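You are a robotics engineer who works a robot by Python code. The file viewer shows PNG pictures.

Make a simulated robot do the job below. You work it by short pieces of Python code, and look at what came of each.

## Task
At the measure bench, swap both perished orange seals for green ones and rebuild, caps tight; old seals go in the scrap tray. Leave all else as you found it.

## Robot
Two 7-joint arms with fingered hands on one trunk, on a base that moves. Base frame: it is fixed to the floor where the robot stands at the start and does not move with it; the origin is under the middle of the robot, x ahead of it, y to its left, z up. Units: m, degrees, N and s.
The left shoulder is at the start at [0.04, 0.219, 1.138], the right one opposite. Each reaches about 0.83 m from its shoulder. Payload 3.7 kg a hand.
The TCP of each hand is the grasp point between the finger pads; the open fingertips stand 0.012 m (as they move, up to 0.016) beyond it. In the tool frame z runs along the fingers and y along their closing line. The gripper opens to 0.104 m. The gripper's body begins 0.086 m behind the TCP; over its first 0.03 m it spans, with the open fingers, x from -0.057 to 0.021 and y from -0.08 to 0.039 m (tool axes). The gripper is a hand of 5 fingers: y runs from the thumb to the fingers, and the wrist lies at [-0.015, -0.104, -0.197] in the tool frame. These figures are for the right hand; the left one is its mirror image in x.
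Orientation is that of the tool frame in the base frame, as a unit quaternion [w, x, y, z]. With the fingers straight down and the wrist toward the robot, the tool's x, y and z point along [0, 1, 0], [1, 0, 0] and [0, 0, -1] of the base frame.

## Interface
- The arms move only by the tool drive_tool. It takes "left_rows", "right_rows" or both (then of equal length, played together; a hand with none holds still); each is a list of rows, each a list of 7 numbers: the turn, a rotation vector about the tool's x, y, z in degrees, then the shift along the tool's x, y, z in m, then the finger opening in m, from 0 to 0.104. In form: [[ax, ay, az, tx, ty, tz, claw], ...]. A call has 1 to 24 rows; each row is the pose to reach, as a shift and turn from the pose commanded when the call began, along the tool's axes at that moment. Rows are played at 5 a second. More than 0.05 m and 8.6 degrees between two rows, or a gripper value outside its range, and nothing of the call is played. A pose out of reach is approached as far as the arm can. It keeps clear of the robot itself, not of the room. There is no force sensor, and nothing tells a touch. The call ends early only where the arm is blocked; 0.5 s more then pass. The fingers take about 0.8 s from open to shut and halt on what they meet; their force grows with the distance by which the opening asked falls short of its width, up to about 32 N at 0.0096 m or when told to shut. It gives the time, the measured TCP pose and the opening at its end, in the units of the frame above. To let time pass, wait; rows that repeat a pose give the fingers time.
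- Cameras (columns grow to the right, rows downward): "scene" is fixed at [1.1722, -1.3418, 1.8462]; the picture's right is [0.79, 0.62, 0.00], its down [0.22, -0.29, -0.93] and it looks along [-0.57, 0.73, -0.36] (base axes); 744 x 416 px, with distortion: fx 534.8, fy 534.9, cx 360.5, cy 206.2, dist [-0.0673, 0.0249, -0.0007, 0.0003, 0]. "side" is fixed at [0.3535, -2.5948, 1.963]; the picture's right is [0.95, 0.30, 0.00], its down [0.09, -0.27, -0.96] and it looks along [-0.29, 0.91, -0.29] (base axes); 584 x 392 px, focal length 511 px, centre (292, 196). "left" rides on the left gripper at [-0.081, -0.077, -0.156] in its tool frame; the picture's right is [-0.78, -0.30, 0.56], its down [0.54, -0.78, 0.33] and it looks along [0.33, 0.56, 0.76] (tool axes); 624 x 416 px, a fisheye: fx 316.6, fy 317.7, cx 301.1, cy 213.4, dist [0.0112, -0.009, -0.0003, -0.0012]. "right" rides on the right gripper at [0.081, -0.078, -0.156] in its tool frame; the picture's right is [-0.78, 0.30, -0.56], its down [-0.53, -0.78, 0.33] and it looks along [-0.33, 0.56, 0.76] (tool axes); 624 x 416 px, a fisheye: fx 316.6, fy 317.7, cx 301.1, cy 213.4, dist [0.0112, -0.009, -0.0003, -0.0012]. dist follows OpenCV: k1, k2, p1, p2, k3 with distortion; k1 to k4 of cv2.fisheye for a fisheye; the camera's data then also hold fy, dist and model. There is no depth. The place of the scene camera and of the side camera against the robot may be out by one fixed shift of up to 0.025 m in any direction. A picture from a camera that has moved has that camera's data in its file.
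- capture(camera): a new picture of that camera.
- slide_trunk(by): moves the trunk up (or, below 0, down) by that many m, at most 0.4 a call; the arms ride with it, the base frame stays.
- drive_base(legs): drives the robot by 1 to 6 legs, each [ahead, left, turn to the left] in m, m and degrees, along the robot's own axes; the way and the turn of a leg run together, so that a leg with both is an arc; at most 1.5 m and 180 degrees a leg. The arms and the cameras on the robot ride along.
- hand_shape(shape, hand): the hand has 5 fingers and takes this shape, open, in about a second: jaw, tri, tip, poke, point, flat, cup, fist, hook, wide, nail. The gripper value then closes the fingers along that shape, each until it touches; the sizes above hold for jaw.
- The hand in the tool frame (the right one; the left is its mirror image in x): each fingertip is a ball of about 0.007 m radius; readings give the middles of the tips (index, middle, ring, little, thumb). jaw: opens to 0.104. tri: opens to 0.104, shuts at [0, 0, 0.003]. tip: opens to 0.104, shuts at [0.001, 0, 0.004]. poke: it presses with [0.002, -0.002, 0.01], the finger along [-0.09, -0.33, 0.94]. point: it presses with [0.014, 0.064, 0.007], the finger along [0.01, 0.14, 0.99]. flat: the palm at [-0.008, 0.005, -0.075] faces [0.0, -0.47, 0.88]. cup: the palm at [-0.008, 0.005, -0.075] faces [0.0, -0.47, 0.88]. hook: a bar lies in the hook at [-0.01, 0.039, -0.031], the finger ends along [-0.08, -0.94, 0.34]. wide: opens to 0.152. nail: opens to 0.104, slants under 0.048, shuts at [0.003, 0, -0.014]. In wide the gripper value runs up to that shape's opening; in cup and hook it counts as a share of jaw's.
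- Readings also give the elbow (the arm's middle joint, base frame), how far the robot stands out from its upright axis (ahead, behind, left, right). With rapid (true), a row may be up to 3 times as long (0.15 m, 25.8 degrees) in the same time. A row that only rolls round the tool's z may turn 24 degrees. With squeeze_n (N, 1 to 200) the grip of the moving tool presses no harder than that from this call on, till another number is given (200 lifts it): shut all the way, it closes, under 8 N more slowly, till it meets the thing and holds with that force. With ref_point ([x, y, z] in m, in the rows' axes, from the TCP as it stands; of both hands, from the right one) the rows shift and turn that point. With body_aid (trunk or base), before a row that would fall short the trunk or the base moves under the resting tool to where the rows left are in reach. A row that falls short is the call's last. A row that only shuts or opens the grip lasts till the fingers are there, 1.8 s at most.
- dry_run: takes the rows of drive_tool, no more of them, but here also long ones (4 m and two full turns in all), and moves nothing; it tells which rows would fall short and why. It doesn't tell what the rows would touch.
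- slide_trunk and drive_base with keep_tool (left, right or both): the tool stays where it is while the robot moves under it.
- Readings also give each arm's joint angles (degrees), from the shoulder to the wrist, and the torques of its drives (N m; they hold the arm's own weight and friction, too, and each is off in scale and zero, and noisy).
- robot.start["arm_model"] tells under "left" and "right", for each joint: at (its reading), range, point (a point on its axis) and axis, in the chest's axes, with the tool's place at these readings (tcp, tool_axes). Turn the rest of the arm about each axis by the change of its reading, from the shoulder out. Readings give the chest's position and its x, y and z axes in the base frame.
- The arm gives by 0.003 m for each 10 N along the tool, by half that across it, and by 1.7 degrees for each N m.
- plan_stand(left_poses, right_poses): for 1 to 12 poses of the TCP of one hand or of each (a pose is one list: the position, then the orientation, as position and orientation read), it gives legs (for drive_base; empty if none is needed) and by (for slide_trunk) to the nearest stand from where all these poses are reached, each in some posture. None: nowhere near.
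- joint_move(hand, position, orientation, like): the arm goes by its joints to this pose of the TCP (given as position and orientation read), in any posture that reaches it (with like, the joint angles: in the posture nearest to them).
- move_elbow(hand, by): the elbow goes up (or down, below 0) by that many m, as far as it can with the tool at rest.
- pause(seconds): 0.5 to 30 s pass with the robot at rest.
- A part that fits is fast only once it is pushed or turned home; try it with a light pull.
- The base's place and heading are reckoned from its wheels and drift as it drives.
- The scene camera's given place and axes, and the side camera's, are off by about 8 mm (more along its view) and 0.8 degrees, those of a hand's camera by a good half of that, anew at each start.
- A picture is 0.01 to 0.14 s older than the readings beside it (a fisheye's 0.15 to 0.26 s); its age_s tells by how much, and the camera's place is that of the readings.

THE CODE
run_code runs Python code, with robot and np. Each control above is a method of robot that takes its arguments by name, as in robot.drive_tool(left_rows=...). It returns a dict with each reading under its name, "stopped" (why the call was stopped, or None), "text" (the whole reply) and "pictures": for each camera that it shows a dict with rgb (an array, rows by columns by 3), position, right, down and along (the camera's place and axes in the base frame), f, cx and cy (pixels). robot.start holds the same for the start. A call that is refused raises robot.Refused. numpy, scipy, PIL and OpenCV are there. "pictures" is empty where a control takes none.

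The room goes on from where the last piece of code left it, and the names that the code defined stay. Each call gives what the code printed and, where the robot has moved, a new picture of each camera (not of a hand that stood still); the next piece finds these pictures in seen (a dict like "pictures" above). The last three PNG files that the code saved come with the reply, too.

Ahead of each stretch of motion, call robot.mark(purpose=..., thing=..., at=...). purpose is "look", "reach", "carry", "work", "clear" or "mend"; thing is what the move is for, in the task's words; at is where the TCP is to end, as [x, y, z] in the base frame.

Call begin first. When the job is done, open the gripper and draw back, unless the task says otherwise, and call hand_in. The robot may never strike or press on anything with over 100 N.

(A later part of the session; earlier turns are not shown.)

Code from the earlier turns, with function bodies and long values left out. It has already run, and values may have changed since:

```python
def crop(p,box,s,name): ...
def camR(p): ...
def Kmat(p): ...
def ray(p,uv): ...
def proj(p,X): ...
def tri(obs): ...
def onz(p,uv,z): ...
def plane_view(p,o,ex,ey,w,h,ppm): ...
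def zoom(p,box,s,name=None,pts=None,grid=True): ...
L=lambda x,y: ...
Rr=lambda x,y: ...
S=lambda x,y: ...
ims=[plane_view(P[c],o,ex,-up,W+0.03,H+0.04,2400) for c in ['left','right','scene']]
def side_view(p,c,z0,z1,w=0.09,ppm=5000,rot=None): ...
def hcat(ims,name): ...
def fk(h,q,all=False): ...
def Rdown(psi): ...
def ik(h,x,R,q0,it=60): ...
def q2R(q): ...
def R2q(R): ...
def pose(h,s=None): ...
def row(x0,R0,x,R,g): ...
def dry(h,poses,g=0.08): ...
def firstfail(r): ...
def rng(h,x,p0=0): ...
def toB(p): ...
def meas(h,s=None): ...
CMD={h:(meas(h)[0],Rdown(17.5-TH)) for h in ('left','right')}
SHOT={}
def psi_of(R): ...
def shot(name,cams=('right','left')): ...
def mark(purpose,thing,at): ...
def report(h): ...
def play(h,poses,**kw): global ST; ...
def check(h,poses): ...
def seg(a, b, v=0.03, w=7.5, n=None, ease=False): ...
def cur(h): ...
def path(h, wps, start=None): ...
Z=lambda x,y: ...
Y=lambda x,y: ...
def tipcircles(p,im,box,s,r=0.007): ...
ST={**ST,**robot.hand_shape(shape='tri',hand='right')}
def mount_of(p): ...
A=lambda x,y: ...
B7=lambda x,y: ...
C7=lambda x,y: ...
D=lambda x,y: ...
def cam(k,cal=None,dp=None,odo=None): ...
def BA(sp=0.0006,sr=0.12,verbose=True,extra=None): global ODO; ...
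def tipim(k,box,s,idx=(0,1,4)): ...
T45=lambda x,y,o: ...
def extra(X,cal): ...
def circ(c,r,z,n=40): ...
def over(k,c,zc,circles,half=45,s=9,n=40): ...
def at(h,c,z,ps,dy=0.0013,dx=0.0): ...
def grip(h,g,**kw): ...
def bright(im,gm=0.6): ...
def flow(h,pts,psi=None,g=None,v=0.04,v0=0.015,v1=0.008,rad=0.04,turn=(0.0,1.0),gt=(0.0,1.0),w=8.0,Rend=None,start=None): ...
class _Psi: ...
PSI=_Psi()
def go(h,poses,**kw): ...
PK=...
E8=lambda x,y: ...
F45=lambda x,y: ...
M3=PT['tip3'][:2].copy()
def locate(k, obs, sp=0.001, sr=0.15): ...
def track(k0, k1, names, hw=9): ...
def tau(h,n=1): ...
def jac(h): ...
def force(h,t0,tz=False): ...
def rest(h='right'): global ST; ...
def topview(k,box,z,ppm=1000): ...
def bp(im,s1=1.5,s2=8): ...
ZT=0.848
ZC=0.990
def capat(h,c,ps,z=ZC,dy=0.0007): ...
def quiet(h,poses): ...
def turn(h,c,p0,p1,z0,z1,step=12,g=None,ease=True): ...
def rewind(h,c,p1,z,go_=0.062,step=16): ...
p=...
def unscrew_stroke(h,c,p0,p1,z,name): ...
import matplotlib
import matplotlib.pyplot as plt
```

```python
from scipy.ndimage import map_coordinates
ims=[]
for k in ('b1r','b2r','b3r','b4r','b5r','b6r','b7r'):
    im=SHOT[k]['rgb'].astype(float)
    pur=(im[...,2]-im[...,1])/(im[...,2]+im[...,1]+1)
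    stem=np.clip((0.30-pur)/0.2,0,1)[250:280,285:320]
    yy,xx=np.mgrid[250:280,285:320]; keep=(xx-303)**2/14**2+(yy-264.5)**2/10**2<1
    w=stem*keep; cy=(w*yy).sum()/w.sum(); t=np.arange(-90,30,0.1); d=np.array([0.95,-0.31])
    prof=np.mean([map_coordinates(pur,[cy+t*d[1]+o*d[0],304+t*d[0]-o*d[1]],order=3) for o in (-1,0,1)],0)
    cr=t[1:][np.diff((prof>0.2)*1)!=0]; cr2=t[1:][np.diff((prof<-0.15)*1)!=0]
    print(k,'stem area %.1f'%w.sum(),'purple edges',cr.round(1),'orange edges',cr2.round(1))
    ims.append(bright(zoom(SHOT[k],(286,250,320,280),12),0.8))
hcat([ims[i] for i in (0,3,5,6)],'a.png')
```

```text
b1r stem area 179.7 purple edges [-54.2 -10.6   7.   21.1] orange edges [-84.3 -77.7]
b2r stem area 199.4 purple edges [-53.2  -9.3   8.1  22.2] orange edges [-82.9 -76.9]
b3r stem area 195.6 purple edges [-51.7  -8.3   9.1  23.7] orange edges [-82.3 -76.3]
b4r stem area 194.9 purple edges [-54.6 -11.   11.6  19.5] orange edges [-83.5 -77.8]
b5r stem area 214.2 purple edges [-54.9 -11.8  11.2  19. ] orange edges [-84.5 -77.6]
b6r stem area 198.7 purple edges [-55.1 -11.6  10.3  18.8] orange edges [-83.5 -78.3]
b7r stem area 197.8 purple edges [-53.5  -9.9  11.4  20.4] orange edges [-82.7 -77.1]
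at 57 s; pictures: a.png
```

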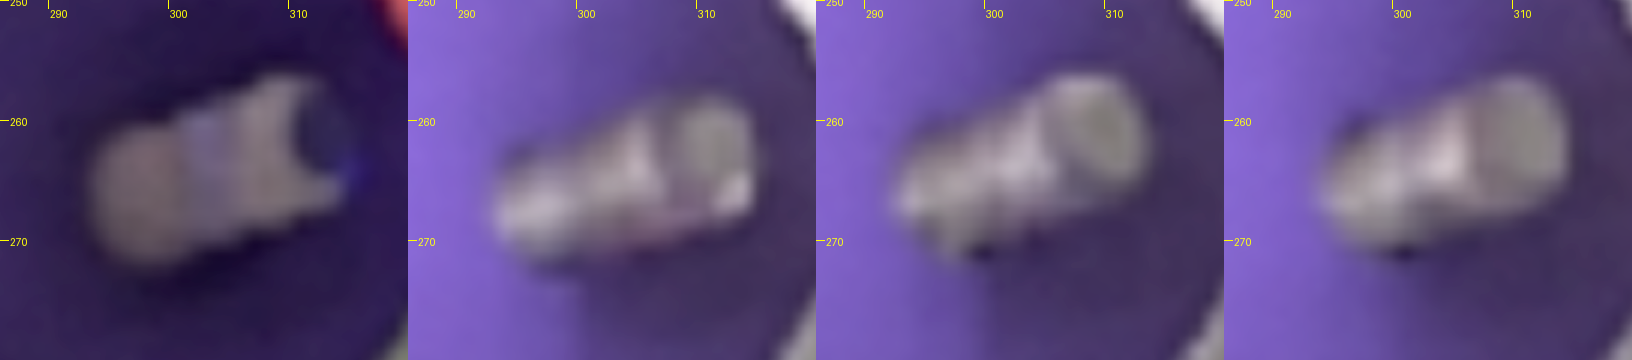

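```python
def stemlen(k):
    im=SHOT[k]['rgb'].astype(float); pur=(im[...,2]-im[...,1])/(im[...,2]+im[...,1]+1)
    stem=np.clip((0.30-pur)/0.2,0,1)[250:280,285:320]
    yy,xx=np.mgrid[250:280,285:320]; keep=(xx-303)**2/14**2+(yy-264.5)**2/10**2<1
    w=stem*keep; cy=(w*yy).sum()/w.sum(); t=np.arange(-90,30,0.1); d=np.array([0.95,-0.31])
    prof=np.mean([map_coordinates(pur,[cy+t*d[1]+o*d[0],304+t*d[0]-o*d[1]],order=3) for o in (-1,0,1)],0)
    print(k,'purple edges',t[1:][np.diff((prof>0.2)*1)!=0].round(1),'orange',t[1:][np.diff((prof<-0.15)*1)!=0].round(1))
def unscrew_stroke(h,c,p0,p1,z,name,lift=0.004):
    if not go(h,rewind(h,c,p0,z)): return
    grip(h,0.0,squeeze_n=20)
    p=turn(h,c,p0,p1,z,z+0.0007,step=12); n=len(p)
    p=[(x+[0,0,lift*np.clip((i-n+8)/6,0,1)],R,g) for i,(x,R,g) in enumerate(p)]
    go(h,p); shot(name,[h])
unscrew_stroke('right',M3,-133,45,ZC+0.002,'b8'); stemlen('b8r')
hcat([bright(zoom(SHOT[k],(215,195,345,335),7),0.9) for k in ('b7r','b8r')],'a.png')
```

```text
right t 61.5 stopped None meas [0.6007 0.3158 0.9928] psi -133.1 d(mm) [ 0.6 -0.4  1.4] dR [-0.14  0.21 -0.09] gap 0.0608
  q [110.1, 0.4, -126.2, 49.2, -56.6, 115.4, -9.7] tau [14.25, 2.19, 1.93, -2.0, -0.39, 0.69, -0.02] chest z 1.1367
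right t 63.2 stopped None meas [0.5998 0.315  0.9916] psi -133.1 d(mm) [-0.3 -1.2  0.2] dR [ 0.02  0.26 -0.09] gap 0.0358
  q [110.1, 0.4, -126.2, 49.4, -56.6, 115.4, -9.7] tau [14.2, 0.17, 2.29, -2.33, 0.18, 0.45, -0.1] chest z 1.1369
  tips [[0.0087, 0.025, 0.0039], [-0.0078, 0.0255, 0.0035], [-0.0009, -0.0265, 0.0035]]
right t 67.0 stopped None meas [0.5959 0.3151 0.9942] psi 45.4 d(mm) [-3.2 -0.1 -1.9] dR [-0.04  0.16  0.38] gap 0.0337
  q [114.4, 44.2, -113.2, 101.6, -80.1, 44.7, -170.1] tau [13.85, 0.67, 5.51, -2.9, -1.16, -0.83, -0.16] chest z 1.1383
b8r purple edges [-54.7 -11.7   9.2  18.7] orange [-84.8 -78.3]
at 67 s; pictures: scene, side, a.png
```

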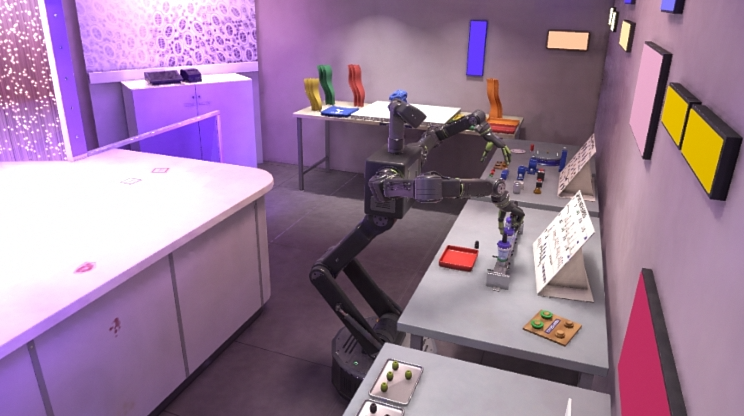

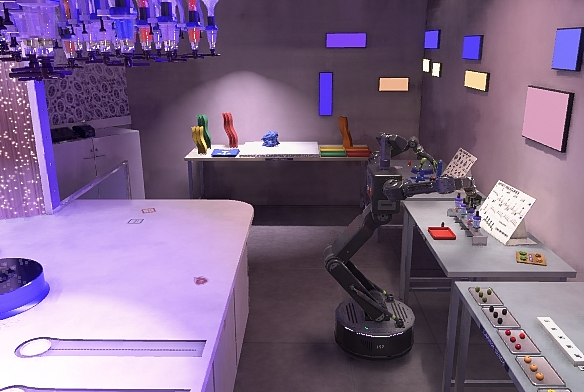

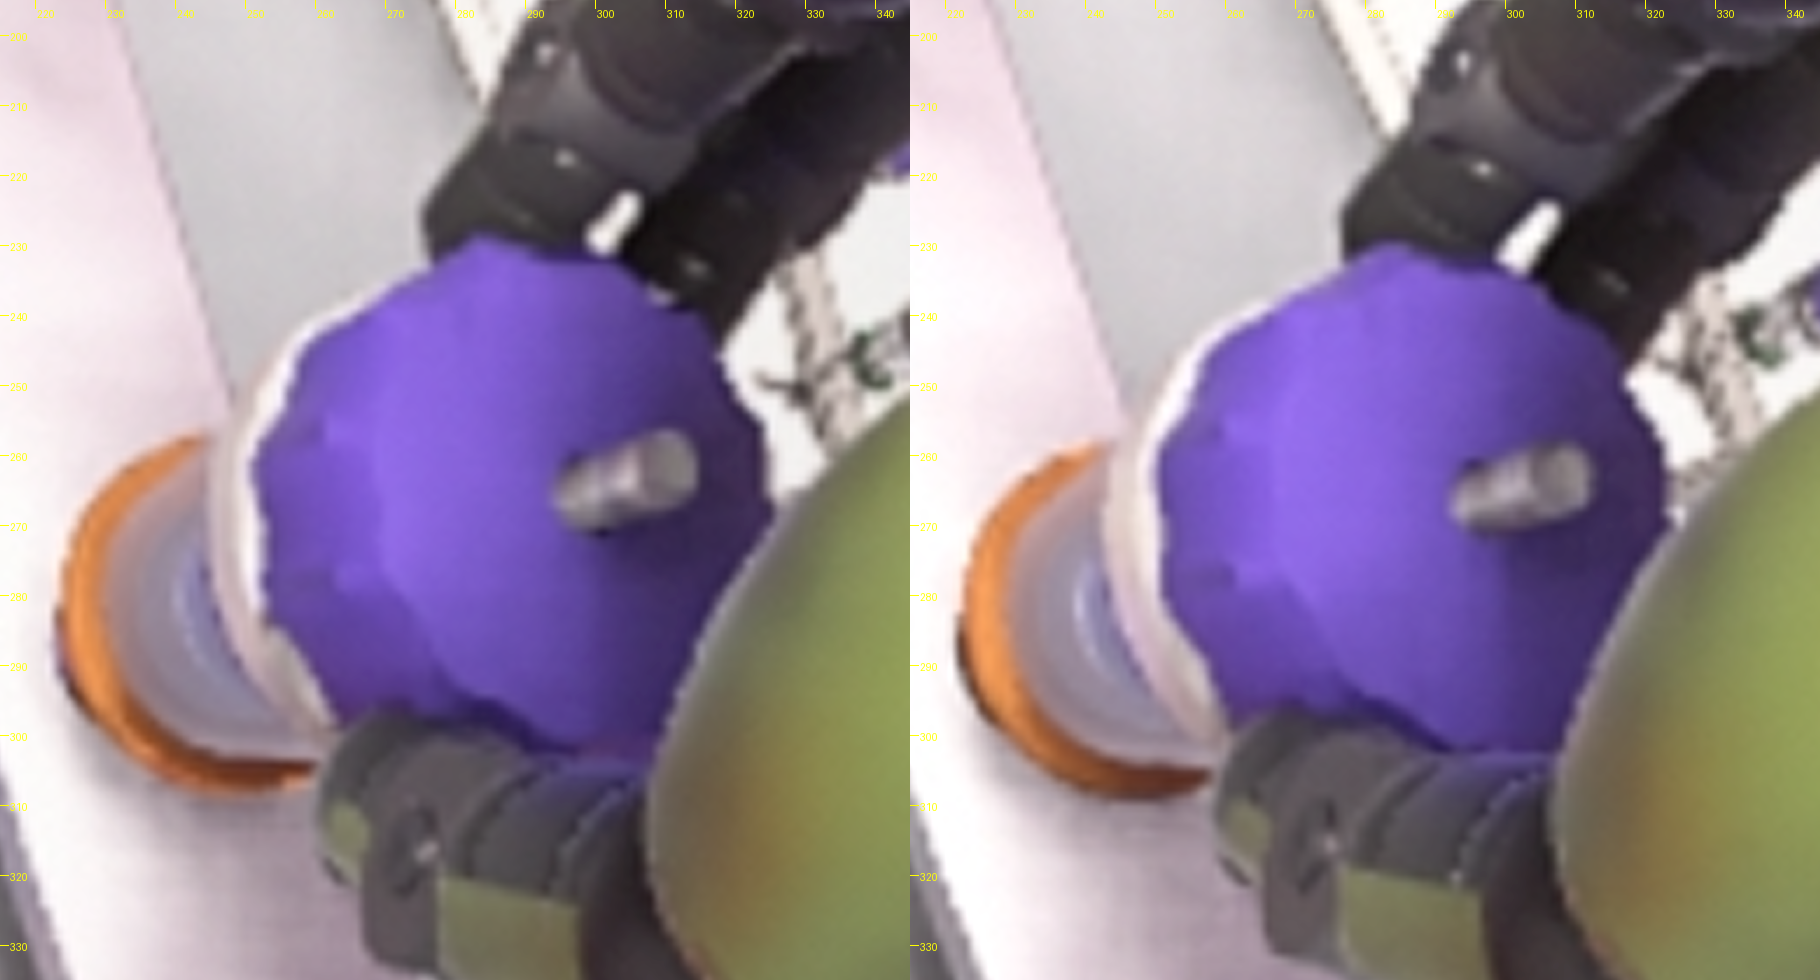

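```python
def stemlen(k,pr=True):
    im=SHOT[k]['rgb'].astype(float); pur=(im[...,2]-im[...,1])/(im[...,2]+im[...,1]+1)
    stem=np.clip((0.30-pur)/0.2,0,1)[250:280,285:320]
    yy,xx=np.mgrid[250:280,285:320]; keep=(xx-303)**2/14**2+(yy-264.5)**2/10**2<1
    w=stem*keep; cy=(w*yy).sum()/w.sum(); t=np.arange(-90,30,0.1); d=np.array([0.95,-0.31])
    prof=np.mean([map_coordinates(pur,[cy+t*d[1]+o*d[0],304+t*d[0]-o*d[1]],order=3) for o in (-1,0,1)],0)
    e=t[1:][np.diff((prof>0.2)*1)!=0]; e=e[(e>-20)&(e<15)]; ln=e[1]-e[0] if len(e)>1 else 0
    if pr: print(k,'stem px %.1f'%ln)
    return ln
def rewind(h,c,p1,z,go_=0.060,step=18):
    x,R,g=cur(h); p0=PSI[h]; s=capat(h,c,p0,z)
    return [(s,R,0.044),(s,R,go_)]+turn(h,c,p0,p1,z,z,step=step,g=go_)
def unscrew_stroke(h,c,p0,p1,z,name,lift=0.004):
    if not go(h,rewind(h,c,p0,z)): return False
    grip(h,0.0,squeeze_n=20)
    p=turn(h,c,p0,p1,z,z+0.0006,step=15); n=len(p)
    p=[(x+[0,0,lift*np.clip((i-n+7)/5,0,1)],R,g) for i,(x,R,g) in enumerate(p)]
    ok=go(h,p); shot(name,[h]); return ok
prev=20.9; NS=4
for i in range(2):
    NS+=1; k='c%d'%NS
    if not unscrew_stroke('right',M3,-133,45,ZC+0.0005*NS,k): break
    ln=stemlen(k+'r')
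    if ln<prev-2 or (meas('right')[0]-CMD['right'][0])[2]>-0.0008: break
    prev=ln
hcat([bright(zoom(SHOT[k_],(215,195,345,335),7),0.9) for k_ in ('b8r',k+'r')],'a.png')
```

```text
right t 71.0 stopped None meas [0.5997 0.3157 0.9931] psi -133.1 d(mm) [-0.4 -0.6  1.2] dR [-0.14  0.21 -0.09] gap 0.0605
  q [109.6, 0.7, -125.4, 49.6, -57.4, 115.4, -9.2] tau [14.26, 1.21, 2.02, -2.25, -0.38, 0.86, -0.01] chest z 1.1397
right t 72.7 stopped None meas [0.6006 0.314  0.9924] psi -133.1 d(mm) [ 0.5 -2.2  0.5] dR [-0.24  0.27 -0.09] gap 0.0354
  q [109.5, 0.6, -125.4, 49.6, -57.5, 115.5, -9.3] tau [14.99, 0.38, 2.38, -2.5, -0.16, 0.44, -0.01] chest z 1.1397
  tips [[0.0084, 0.0245, 0.0046], [-0.0087, 0.0249, 0.004], [0.0012, -0.0273, 0.0028]]
right t 75.9 stopped None meas [0.5981 0.3169 0.9929] psi 45.7 d(mm) [-1.   1.7 -3.6] dR [-0.2  -0.55  0.71] gap 0.0341
  q [114.3, 44.5, -113.1, 102.1, -80.9, 44.4, -170.0] tau [14.02, 0.43, 5.47, -2.59, -0.85, -0.32, -0.12] chest z 1.1379
c5r stem px 20.6
right t 79.8 stopped None meas [0.5997 0.3152 0.9924] psi -133.3 d(mm) [-0.4 -1.1  0. ] dR [-0.24  0.27 -0.34] gap 0.0598
  q [110.0, 0.7, -125.8, 49.8, -56.9, 115.4, -9.1] tau [15.04, 2.26, 2.05, -2.03, -0.38, 0.71, -0.02] chest z 1.1375
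right t 81.5 stopped None meas [0.6001 0.3145 0.9939] psi -133.2 d(mm) [ 0.  -1.7  1.5] dR [-0.3   0.17 -0.21] gap 0.0363
  q [110.0, 0.7, -125.8, 49.9, -57.0, 115.4, -9.2] tau [14.9, 1.82, 2.19, -1.83, 0.13, 0.9, -0.02] chest z 1.1375
  tips [[0.0089, 0.0238, 0.0041], [-0.0086, 0.0257, 0.0037], [0.0007, -0.0268, 0.003]]
right t 84.8 stopped None meas [0.5968 0.3151 0.9958] psi 45.2 d(mm) [-2.3 -0.1 -1.2] dR [-0.32 -0.08  0.24] gap 0.0345
  q [114.8, 44.3, -113.2, 101.9, -80.2, 45.0, -169.9] tau [13.6, 0.6, 5.54, -2.25, -0.65, -0.5, -0.11] chest z 1.1375
c6r stem px 19.7
at 85 s; pictures: scene, side, a.png
```

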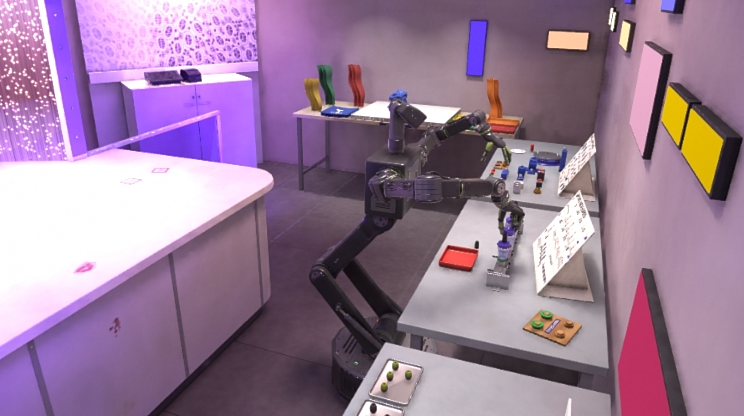

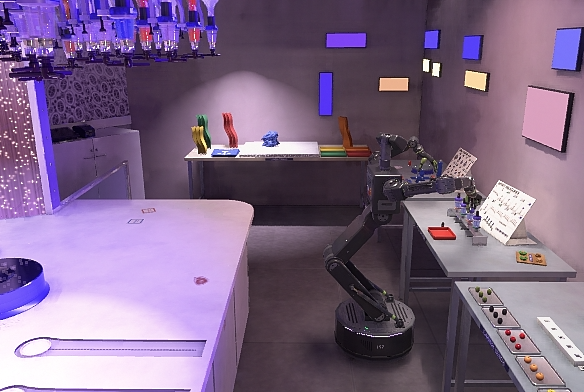

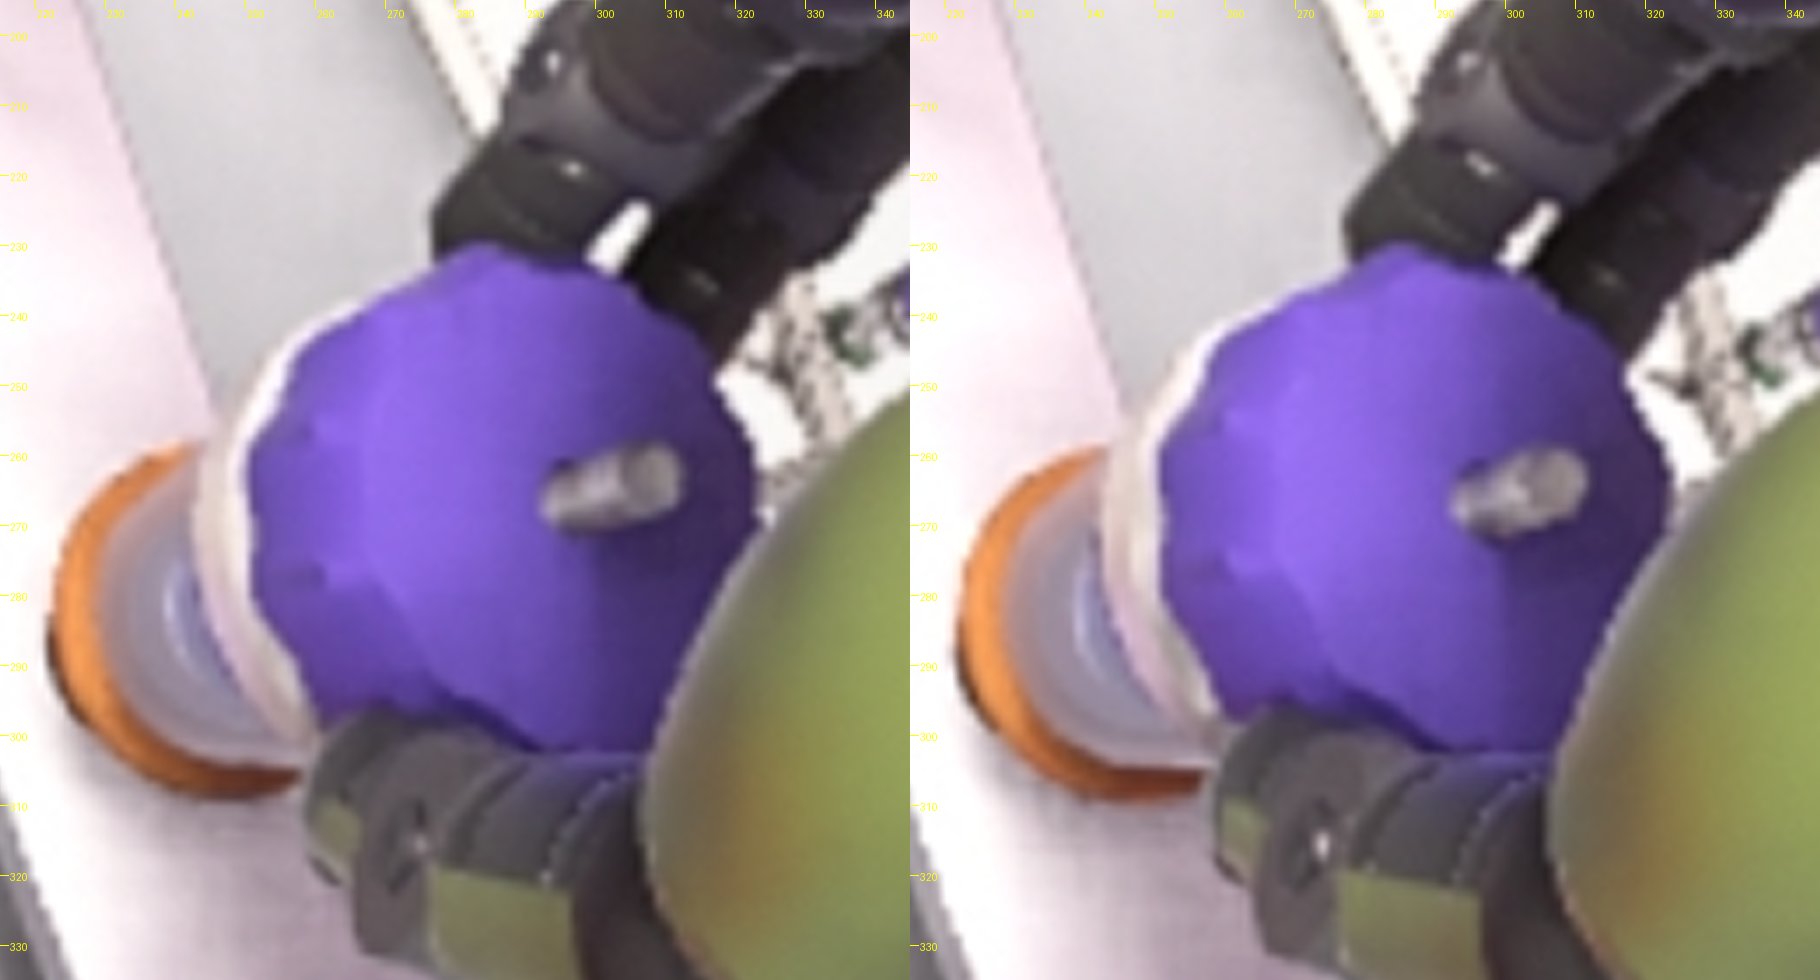

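```python
import datetime; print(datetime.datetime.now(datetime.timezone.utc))
prev=19.7
for i in range(2):
    NS+=1; k='c%d'%NS
    if not unscrew_stroke('right',M3,-133,45,ZC+0.0005*NS,k): break
    ln=stemlen(k+'r')
    if ln<prev-2 or (meas('right')[0]-CMD['right'][0])[2]>-0.0003: break
    prev=ln
hcat([bright(zoom(SHOT[k_],(215,195,345,335),7),0.9) for k_ in ('c6r',k+'r')],'a.png'); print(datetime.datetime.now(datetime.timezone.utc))
```

```text
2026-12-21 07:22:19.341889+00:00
right t 88.5 stopped None meas [0.5985 0.3146 0.9927] psi -133.1 d(mm) [-1.5 -1.6 -0.2] dR [-0.2   0.12 -0.09] gap 0.0609
  q [110.1, 0.7, -126.0, 50.3, -56.8, 115.0, -9.0] tau [15.13, 2.3, 2.06, -1.99, -0.39, 0.7, -0.02] chest z 1.1414
right t 90.2 stopped None meas [0.5988 0.314  0.9927] psi -132.9 d(mm) [-1.2 -2.3 -0.2] dR [-0.24  0.27  0.13] gap 0.0374
  q [110.1, 0.7, -125.9, 50.4, -57.0, 115.0, -9.2] tau [15.38, 1.54, 2.46, -1.93, 0.17, 0.72, 0.03] chest z 1.1413
  tips [[0.0086, 0.0248, 0.004], [-0.0082, 0.025, 0.0036], [-0.0006, -0.0276, 0.0034]]
right t 93.5 stopped None meas [0.5975 0.3154 0.9993] psi 45.1 d(mm) [-1.6  0.2  1.8] dR [ 0.04 -0.16  0.13] gap 0.0346
  q [115.3, 44.4, -113.3, 101.3, -79.2, 44.9, -170.7] tau [12.76, -0.74, 4.17, -1.91, -0.88, -0.41, -0.04] chest z 1.1359
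c7r stem px 12.2
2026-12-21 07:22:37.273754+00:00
at 94 s; pictures: scene, right, side, a.png
```

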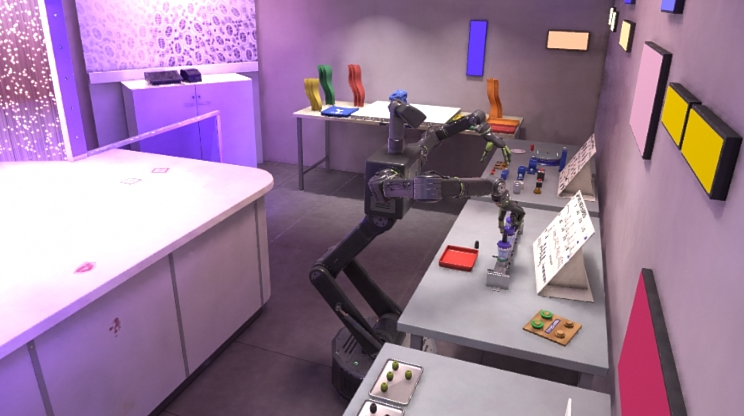

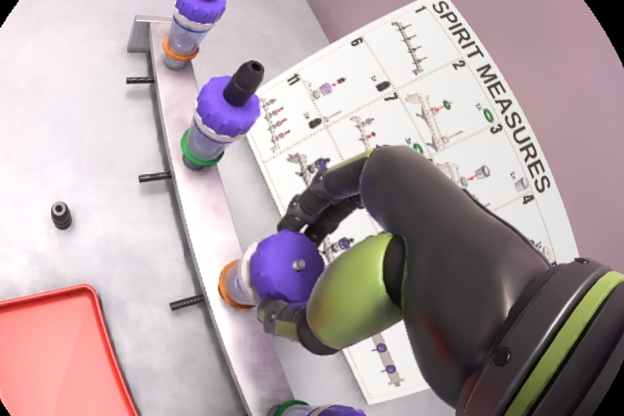

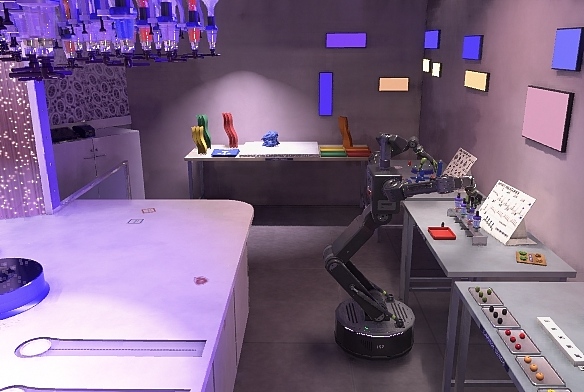

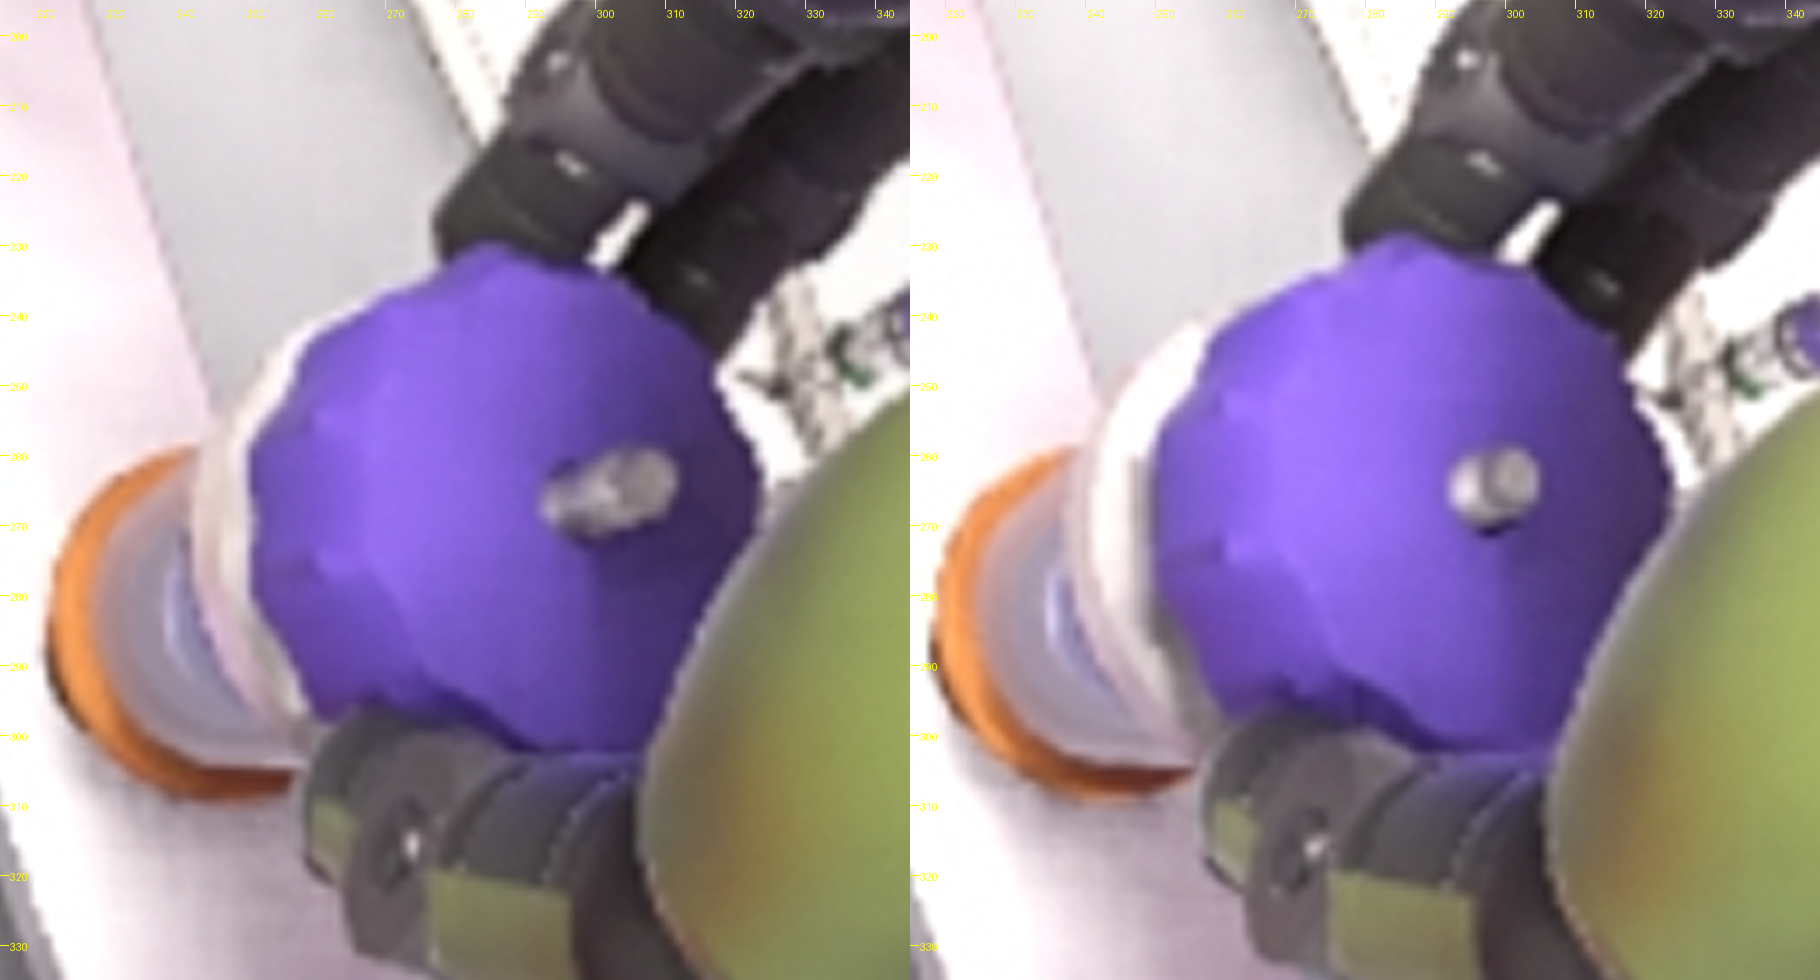

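```python
x,R,g=cur('right')
e=capat('right',PK['cap'],-20,ZT+0.0115)
mark('carry','purple cap, to the bench top',e)
p=[(x+[0,0,d],R,g) for d in (0.003,0.007,0.012,0.018,0.026)]
p+=flow('right',[x+[0,0,0.055],(0.51,0.385,1.05),(e[0],e[1],0.95),e],psi=-20,rad=0.05,turn=(0.1,0.75),v0=0.012,v1=0.003,start=p[-1])
print(len(p)); go('right',p); shot('d1',['right']); print(ST['right_fingertips'])
hcat([bright(zoom(SHOT[k_],(215,195,345,335),7),0.8) for k_ in ('c7r','d1r')],'a.png')
```

```text
21
right t 98.2 stopped None meas [0.4744 0.4889 0.8625] psi -20.1 d(mm) [-0.7 -1.1  3.6] dR [-0.05 -0.15 -0.07] gap 0.0362
  q [99.1, -1.8, -112.6, 108.4, -116.7, 90.3, -45.9] tau [9.85, 1.66, 2.82, -0.56, -0.32, 0.12, -0.09] chest z 1.1376
[[0.0086, 0.0243, 0.004], [-0.0082, 0.025, 0.0036], [-0.0247, -0.0051, -0.0646], [-0.037, -0.0054, -0.0709], [0.0002, -0.0282, 0.0031]]
at 98 s; pictures: scene, right, side, a.png
```

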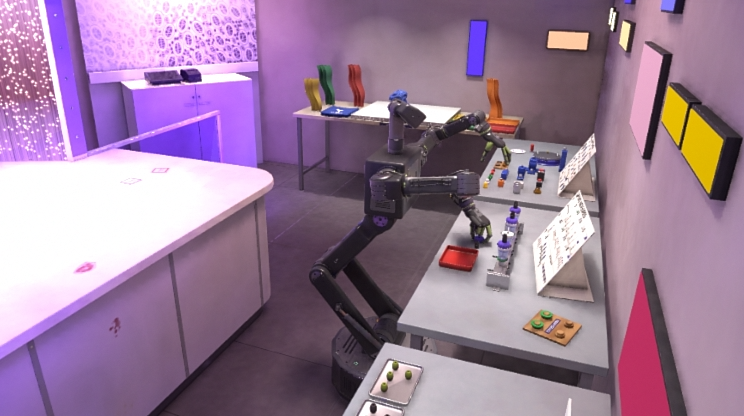

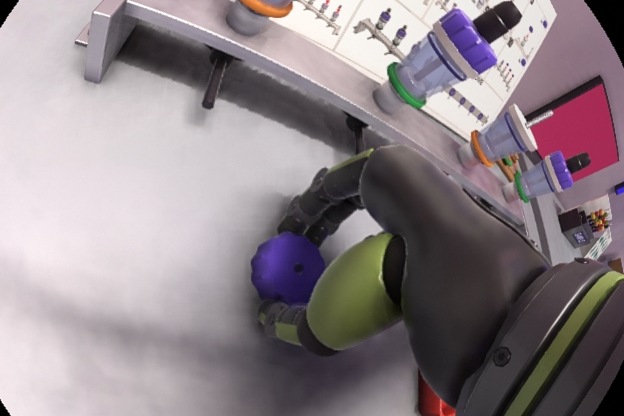

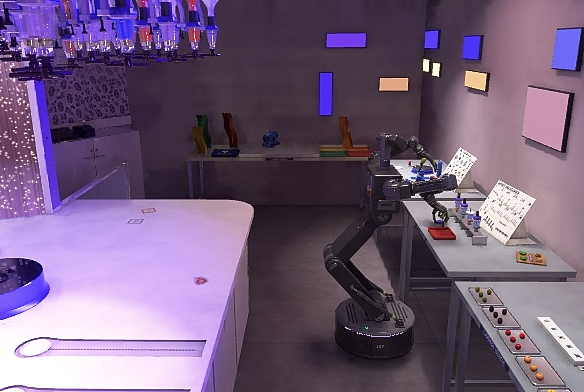

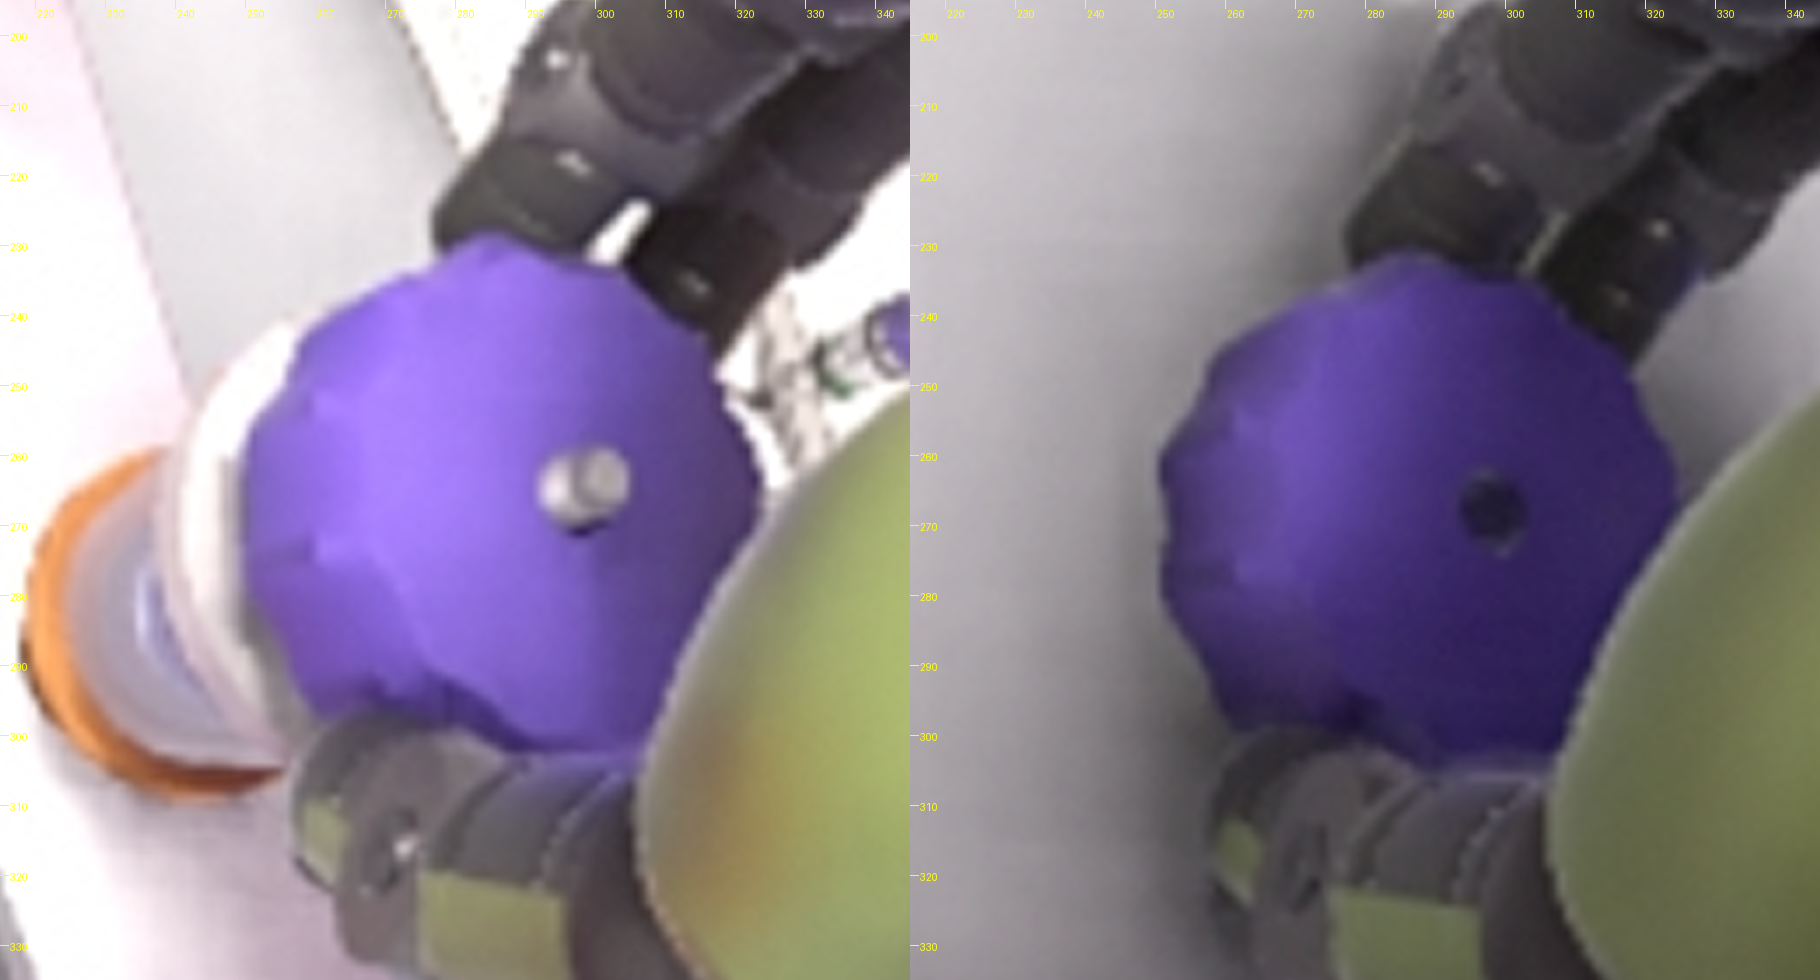

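```python
x,R,g=cur('right')
mark('clear','purple cap',x+[0,0,0.04])
play('right',[(x+[0,0,0.002],R,0.040),(x+[0,0,0.0025],R,0.048),(x+[0,0,0.004],R,0.058),(x+[0,0,0.012],R,0.062)]); shot('d2',['right'])
e=at('right',M3,0.9787,-20,0.0007)
mark('reach','cream disc of the third measure',e)
p=flow('right',[(x[0],x[1],0.97),(0.52,0.37,1.05),(e[0],e[1],1.05),e],g=0.062,rad=0.05,v0=0.015,v1=0.005)
print(len(p)); go('right',p); shot('d3',['right'])
model=[(0.0028,1.0095),(0.0028,0.978),(0.0228,0.978),(0.0195,0.928)]
hcat([bright(over('d3r',M3,0.978,model,65,7),0.8),bright(zoom(SHOT['d2r'],(215,195,345,335),7),0.8)],'a.png')
```

```text
right t 99.9 stopped None meas [0.4759 0.4883 0.8707] psi -19.9 d(mm) [ 0.8 -1.7 -0.2] dR [-0.1   0.21  0.09] gap 0.0615
  q [99.6, -1.0, -110.6, 109.0, -115.8, 91.7, -47.2] tau [11.44, 1.83, 3.69, -0.32, -0.89, 0.45, -0.01] chest z 1.1347
14
right t 103.3 stopped None meas [0.5995 0.3152 0.9788] psi -19.9 d(mm) [ 0.5 -0.7  0.7] dR [-0.1   0.21  0.09] gap 0.0615
  q [107.3, 32.5, -103.7, 107.1, -114.3, 84.6, -83.8] tau [12.66, 0.4, 4.27, -0.89, -1.11, 0.22, 0.04] chest z 1.135
at 103 s; pictures: scene, right, side, a.png
```

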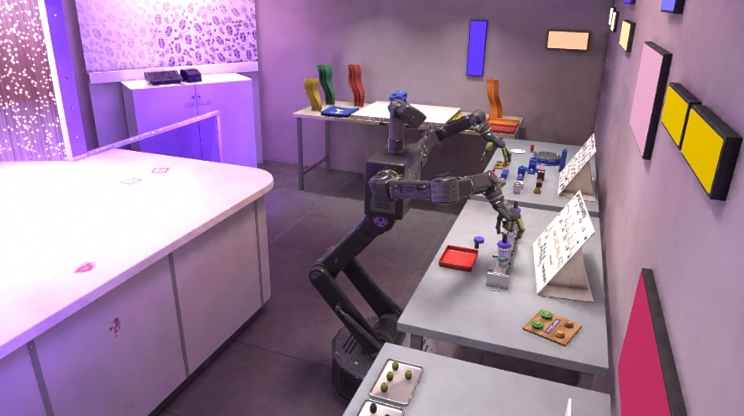

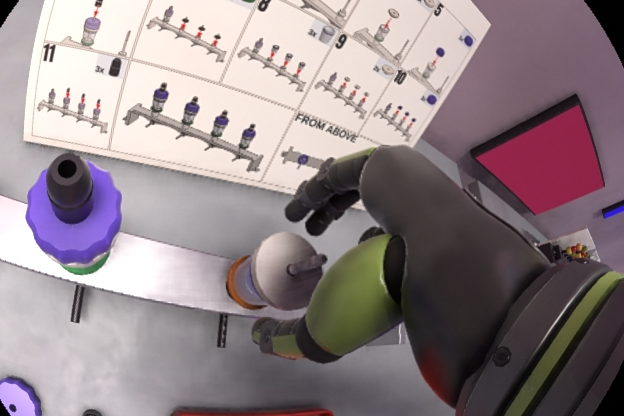

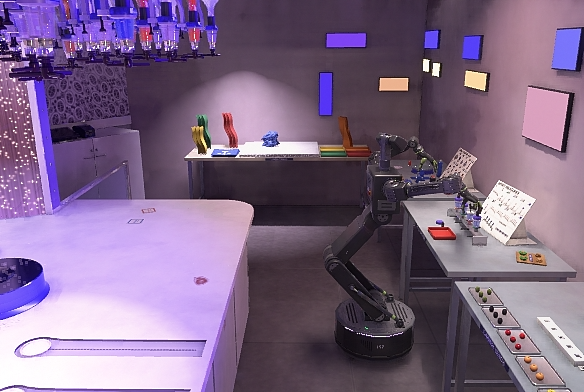

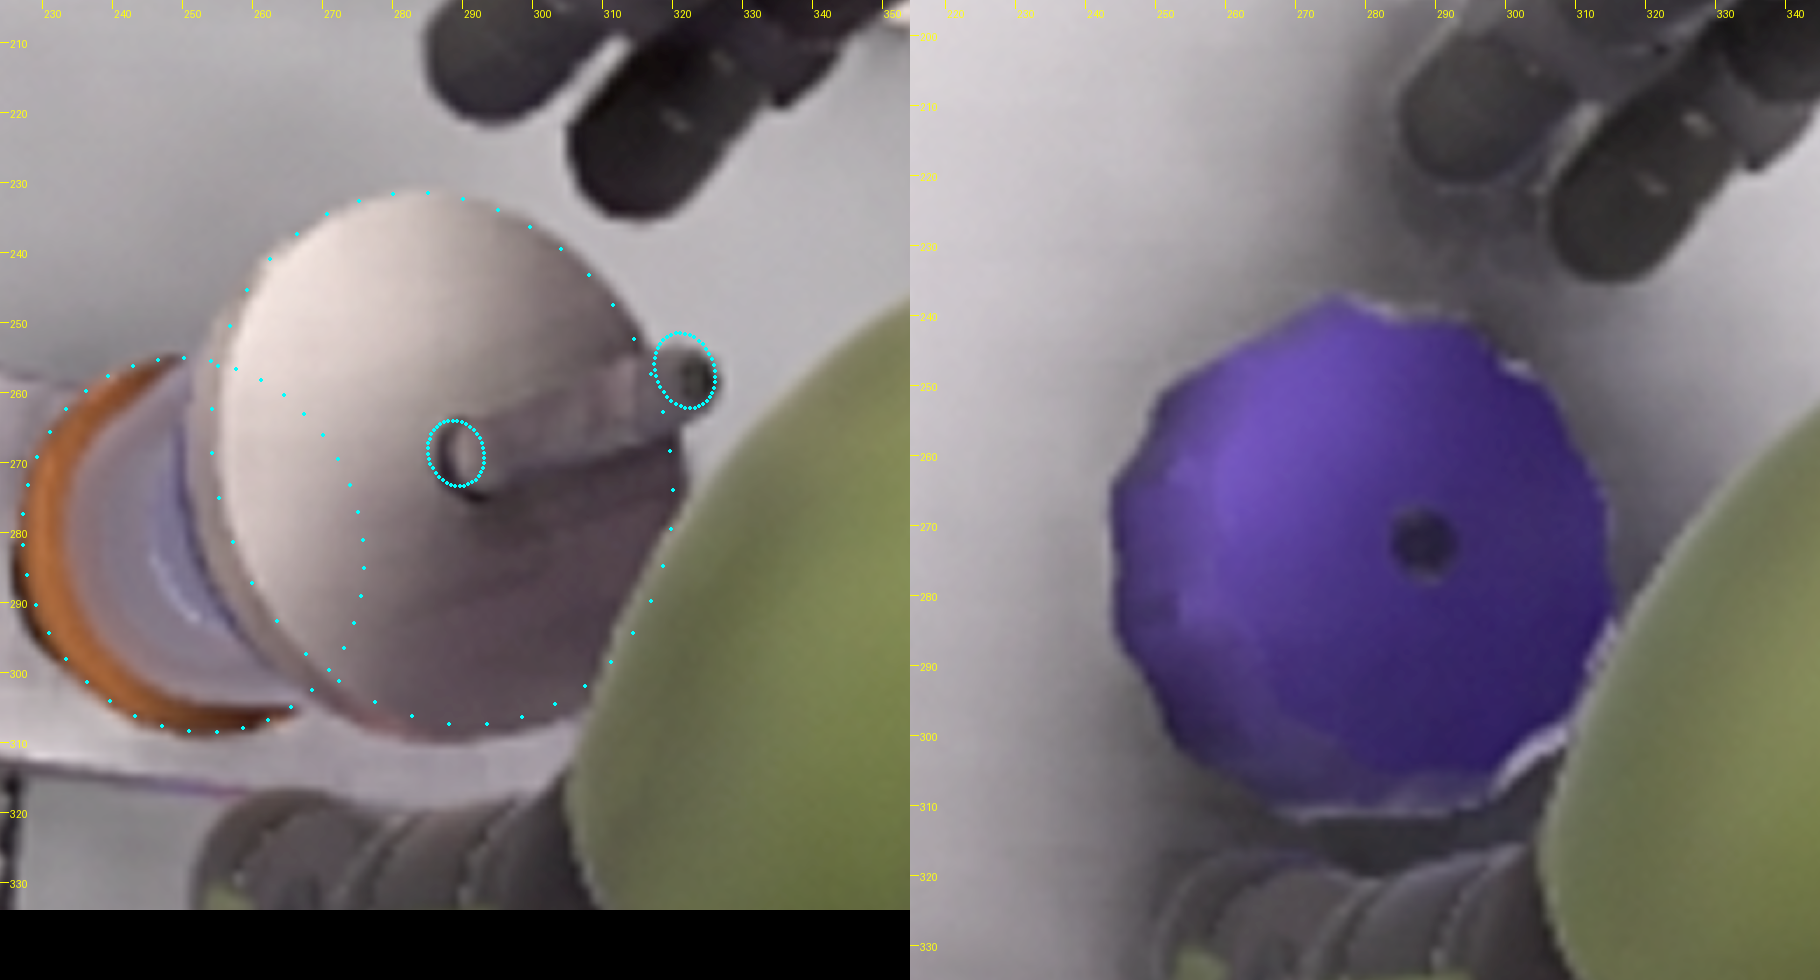

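```python
x,R,g=cur('right')
mark('work','lift the cream disc off its stem',x+[0,0,0.045])
grip('right',0.0,squeeze_n=10); shot('d4',['right'])
x,R,g=cur('right')
play('right',[(x+[0,0,d],R,g) for d in (0.002,0.006,0.012,0.020,0.029,0.038,0.044,0.046)]); shot('d5',['right']); print(ST['right_fingertips'])
hcat([bright(zoom(SHOT[k_],(215,195,345,335),7),0.8) for k_ in ('d4r','d5r')],'a.png')
print('cap hole',onz(cam('d2r'),(215+(1424-910)/7,195+543/7),0.867), onz(cam('d3r'),(20,400),0.867))
zoom(SHOT['d3r'],(0,360,120,416),10,'b.png')
```

```text
right t 105.0 stopped None meas [0.5994 0.3153 0.9792] psi -20.1 d(mm) [ 0.4 -0.7  1.1] dR [-0.1   0.21 -0.07] gap 0.0387
  q [107.3, 32.5, -103.7, 107.1, -114.3, 84.6, -83.8] tau [12.03, -0.34, 4.23, -1.2, -1.3, 0.11, -0.01] chest z 1.135
  tips [[0.0099, 0.025, 0.0041], [-0.0093, 0.0254, 0.0024], [0.0002, -0.028, 0.0031]]
right t 107.1 stopped None meas [0.5988 0.3145 1.0233] psi -20.1 d(mm) [-0.1 -1.5 -0.8] dR [-0.1   0.21 -0.07] gap 0.0375
  q [111.4, 32.8, -100.6, 105.8, -109.4, 87.6, -87.5] tau [12.15, -0.54, 4.18, -1.39, -1.11, 0.09, -0.02] chest z 1.135
[[0.0099, 0.025, 0.0041], [-0.0086, 0.0251, 0.0045], [-0.0255, -0.0049, -0.0652], [-0.0374, -0.0055, -0.0705], [0.0002, -0.028, 0.0031]]
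cap hole [0.4737 0.4877 0.867 ] [0.4811 0.4811 0.867 ]
at 107 s; pictures: scene, right, side, a.png, b.png
```

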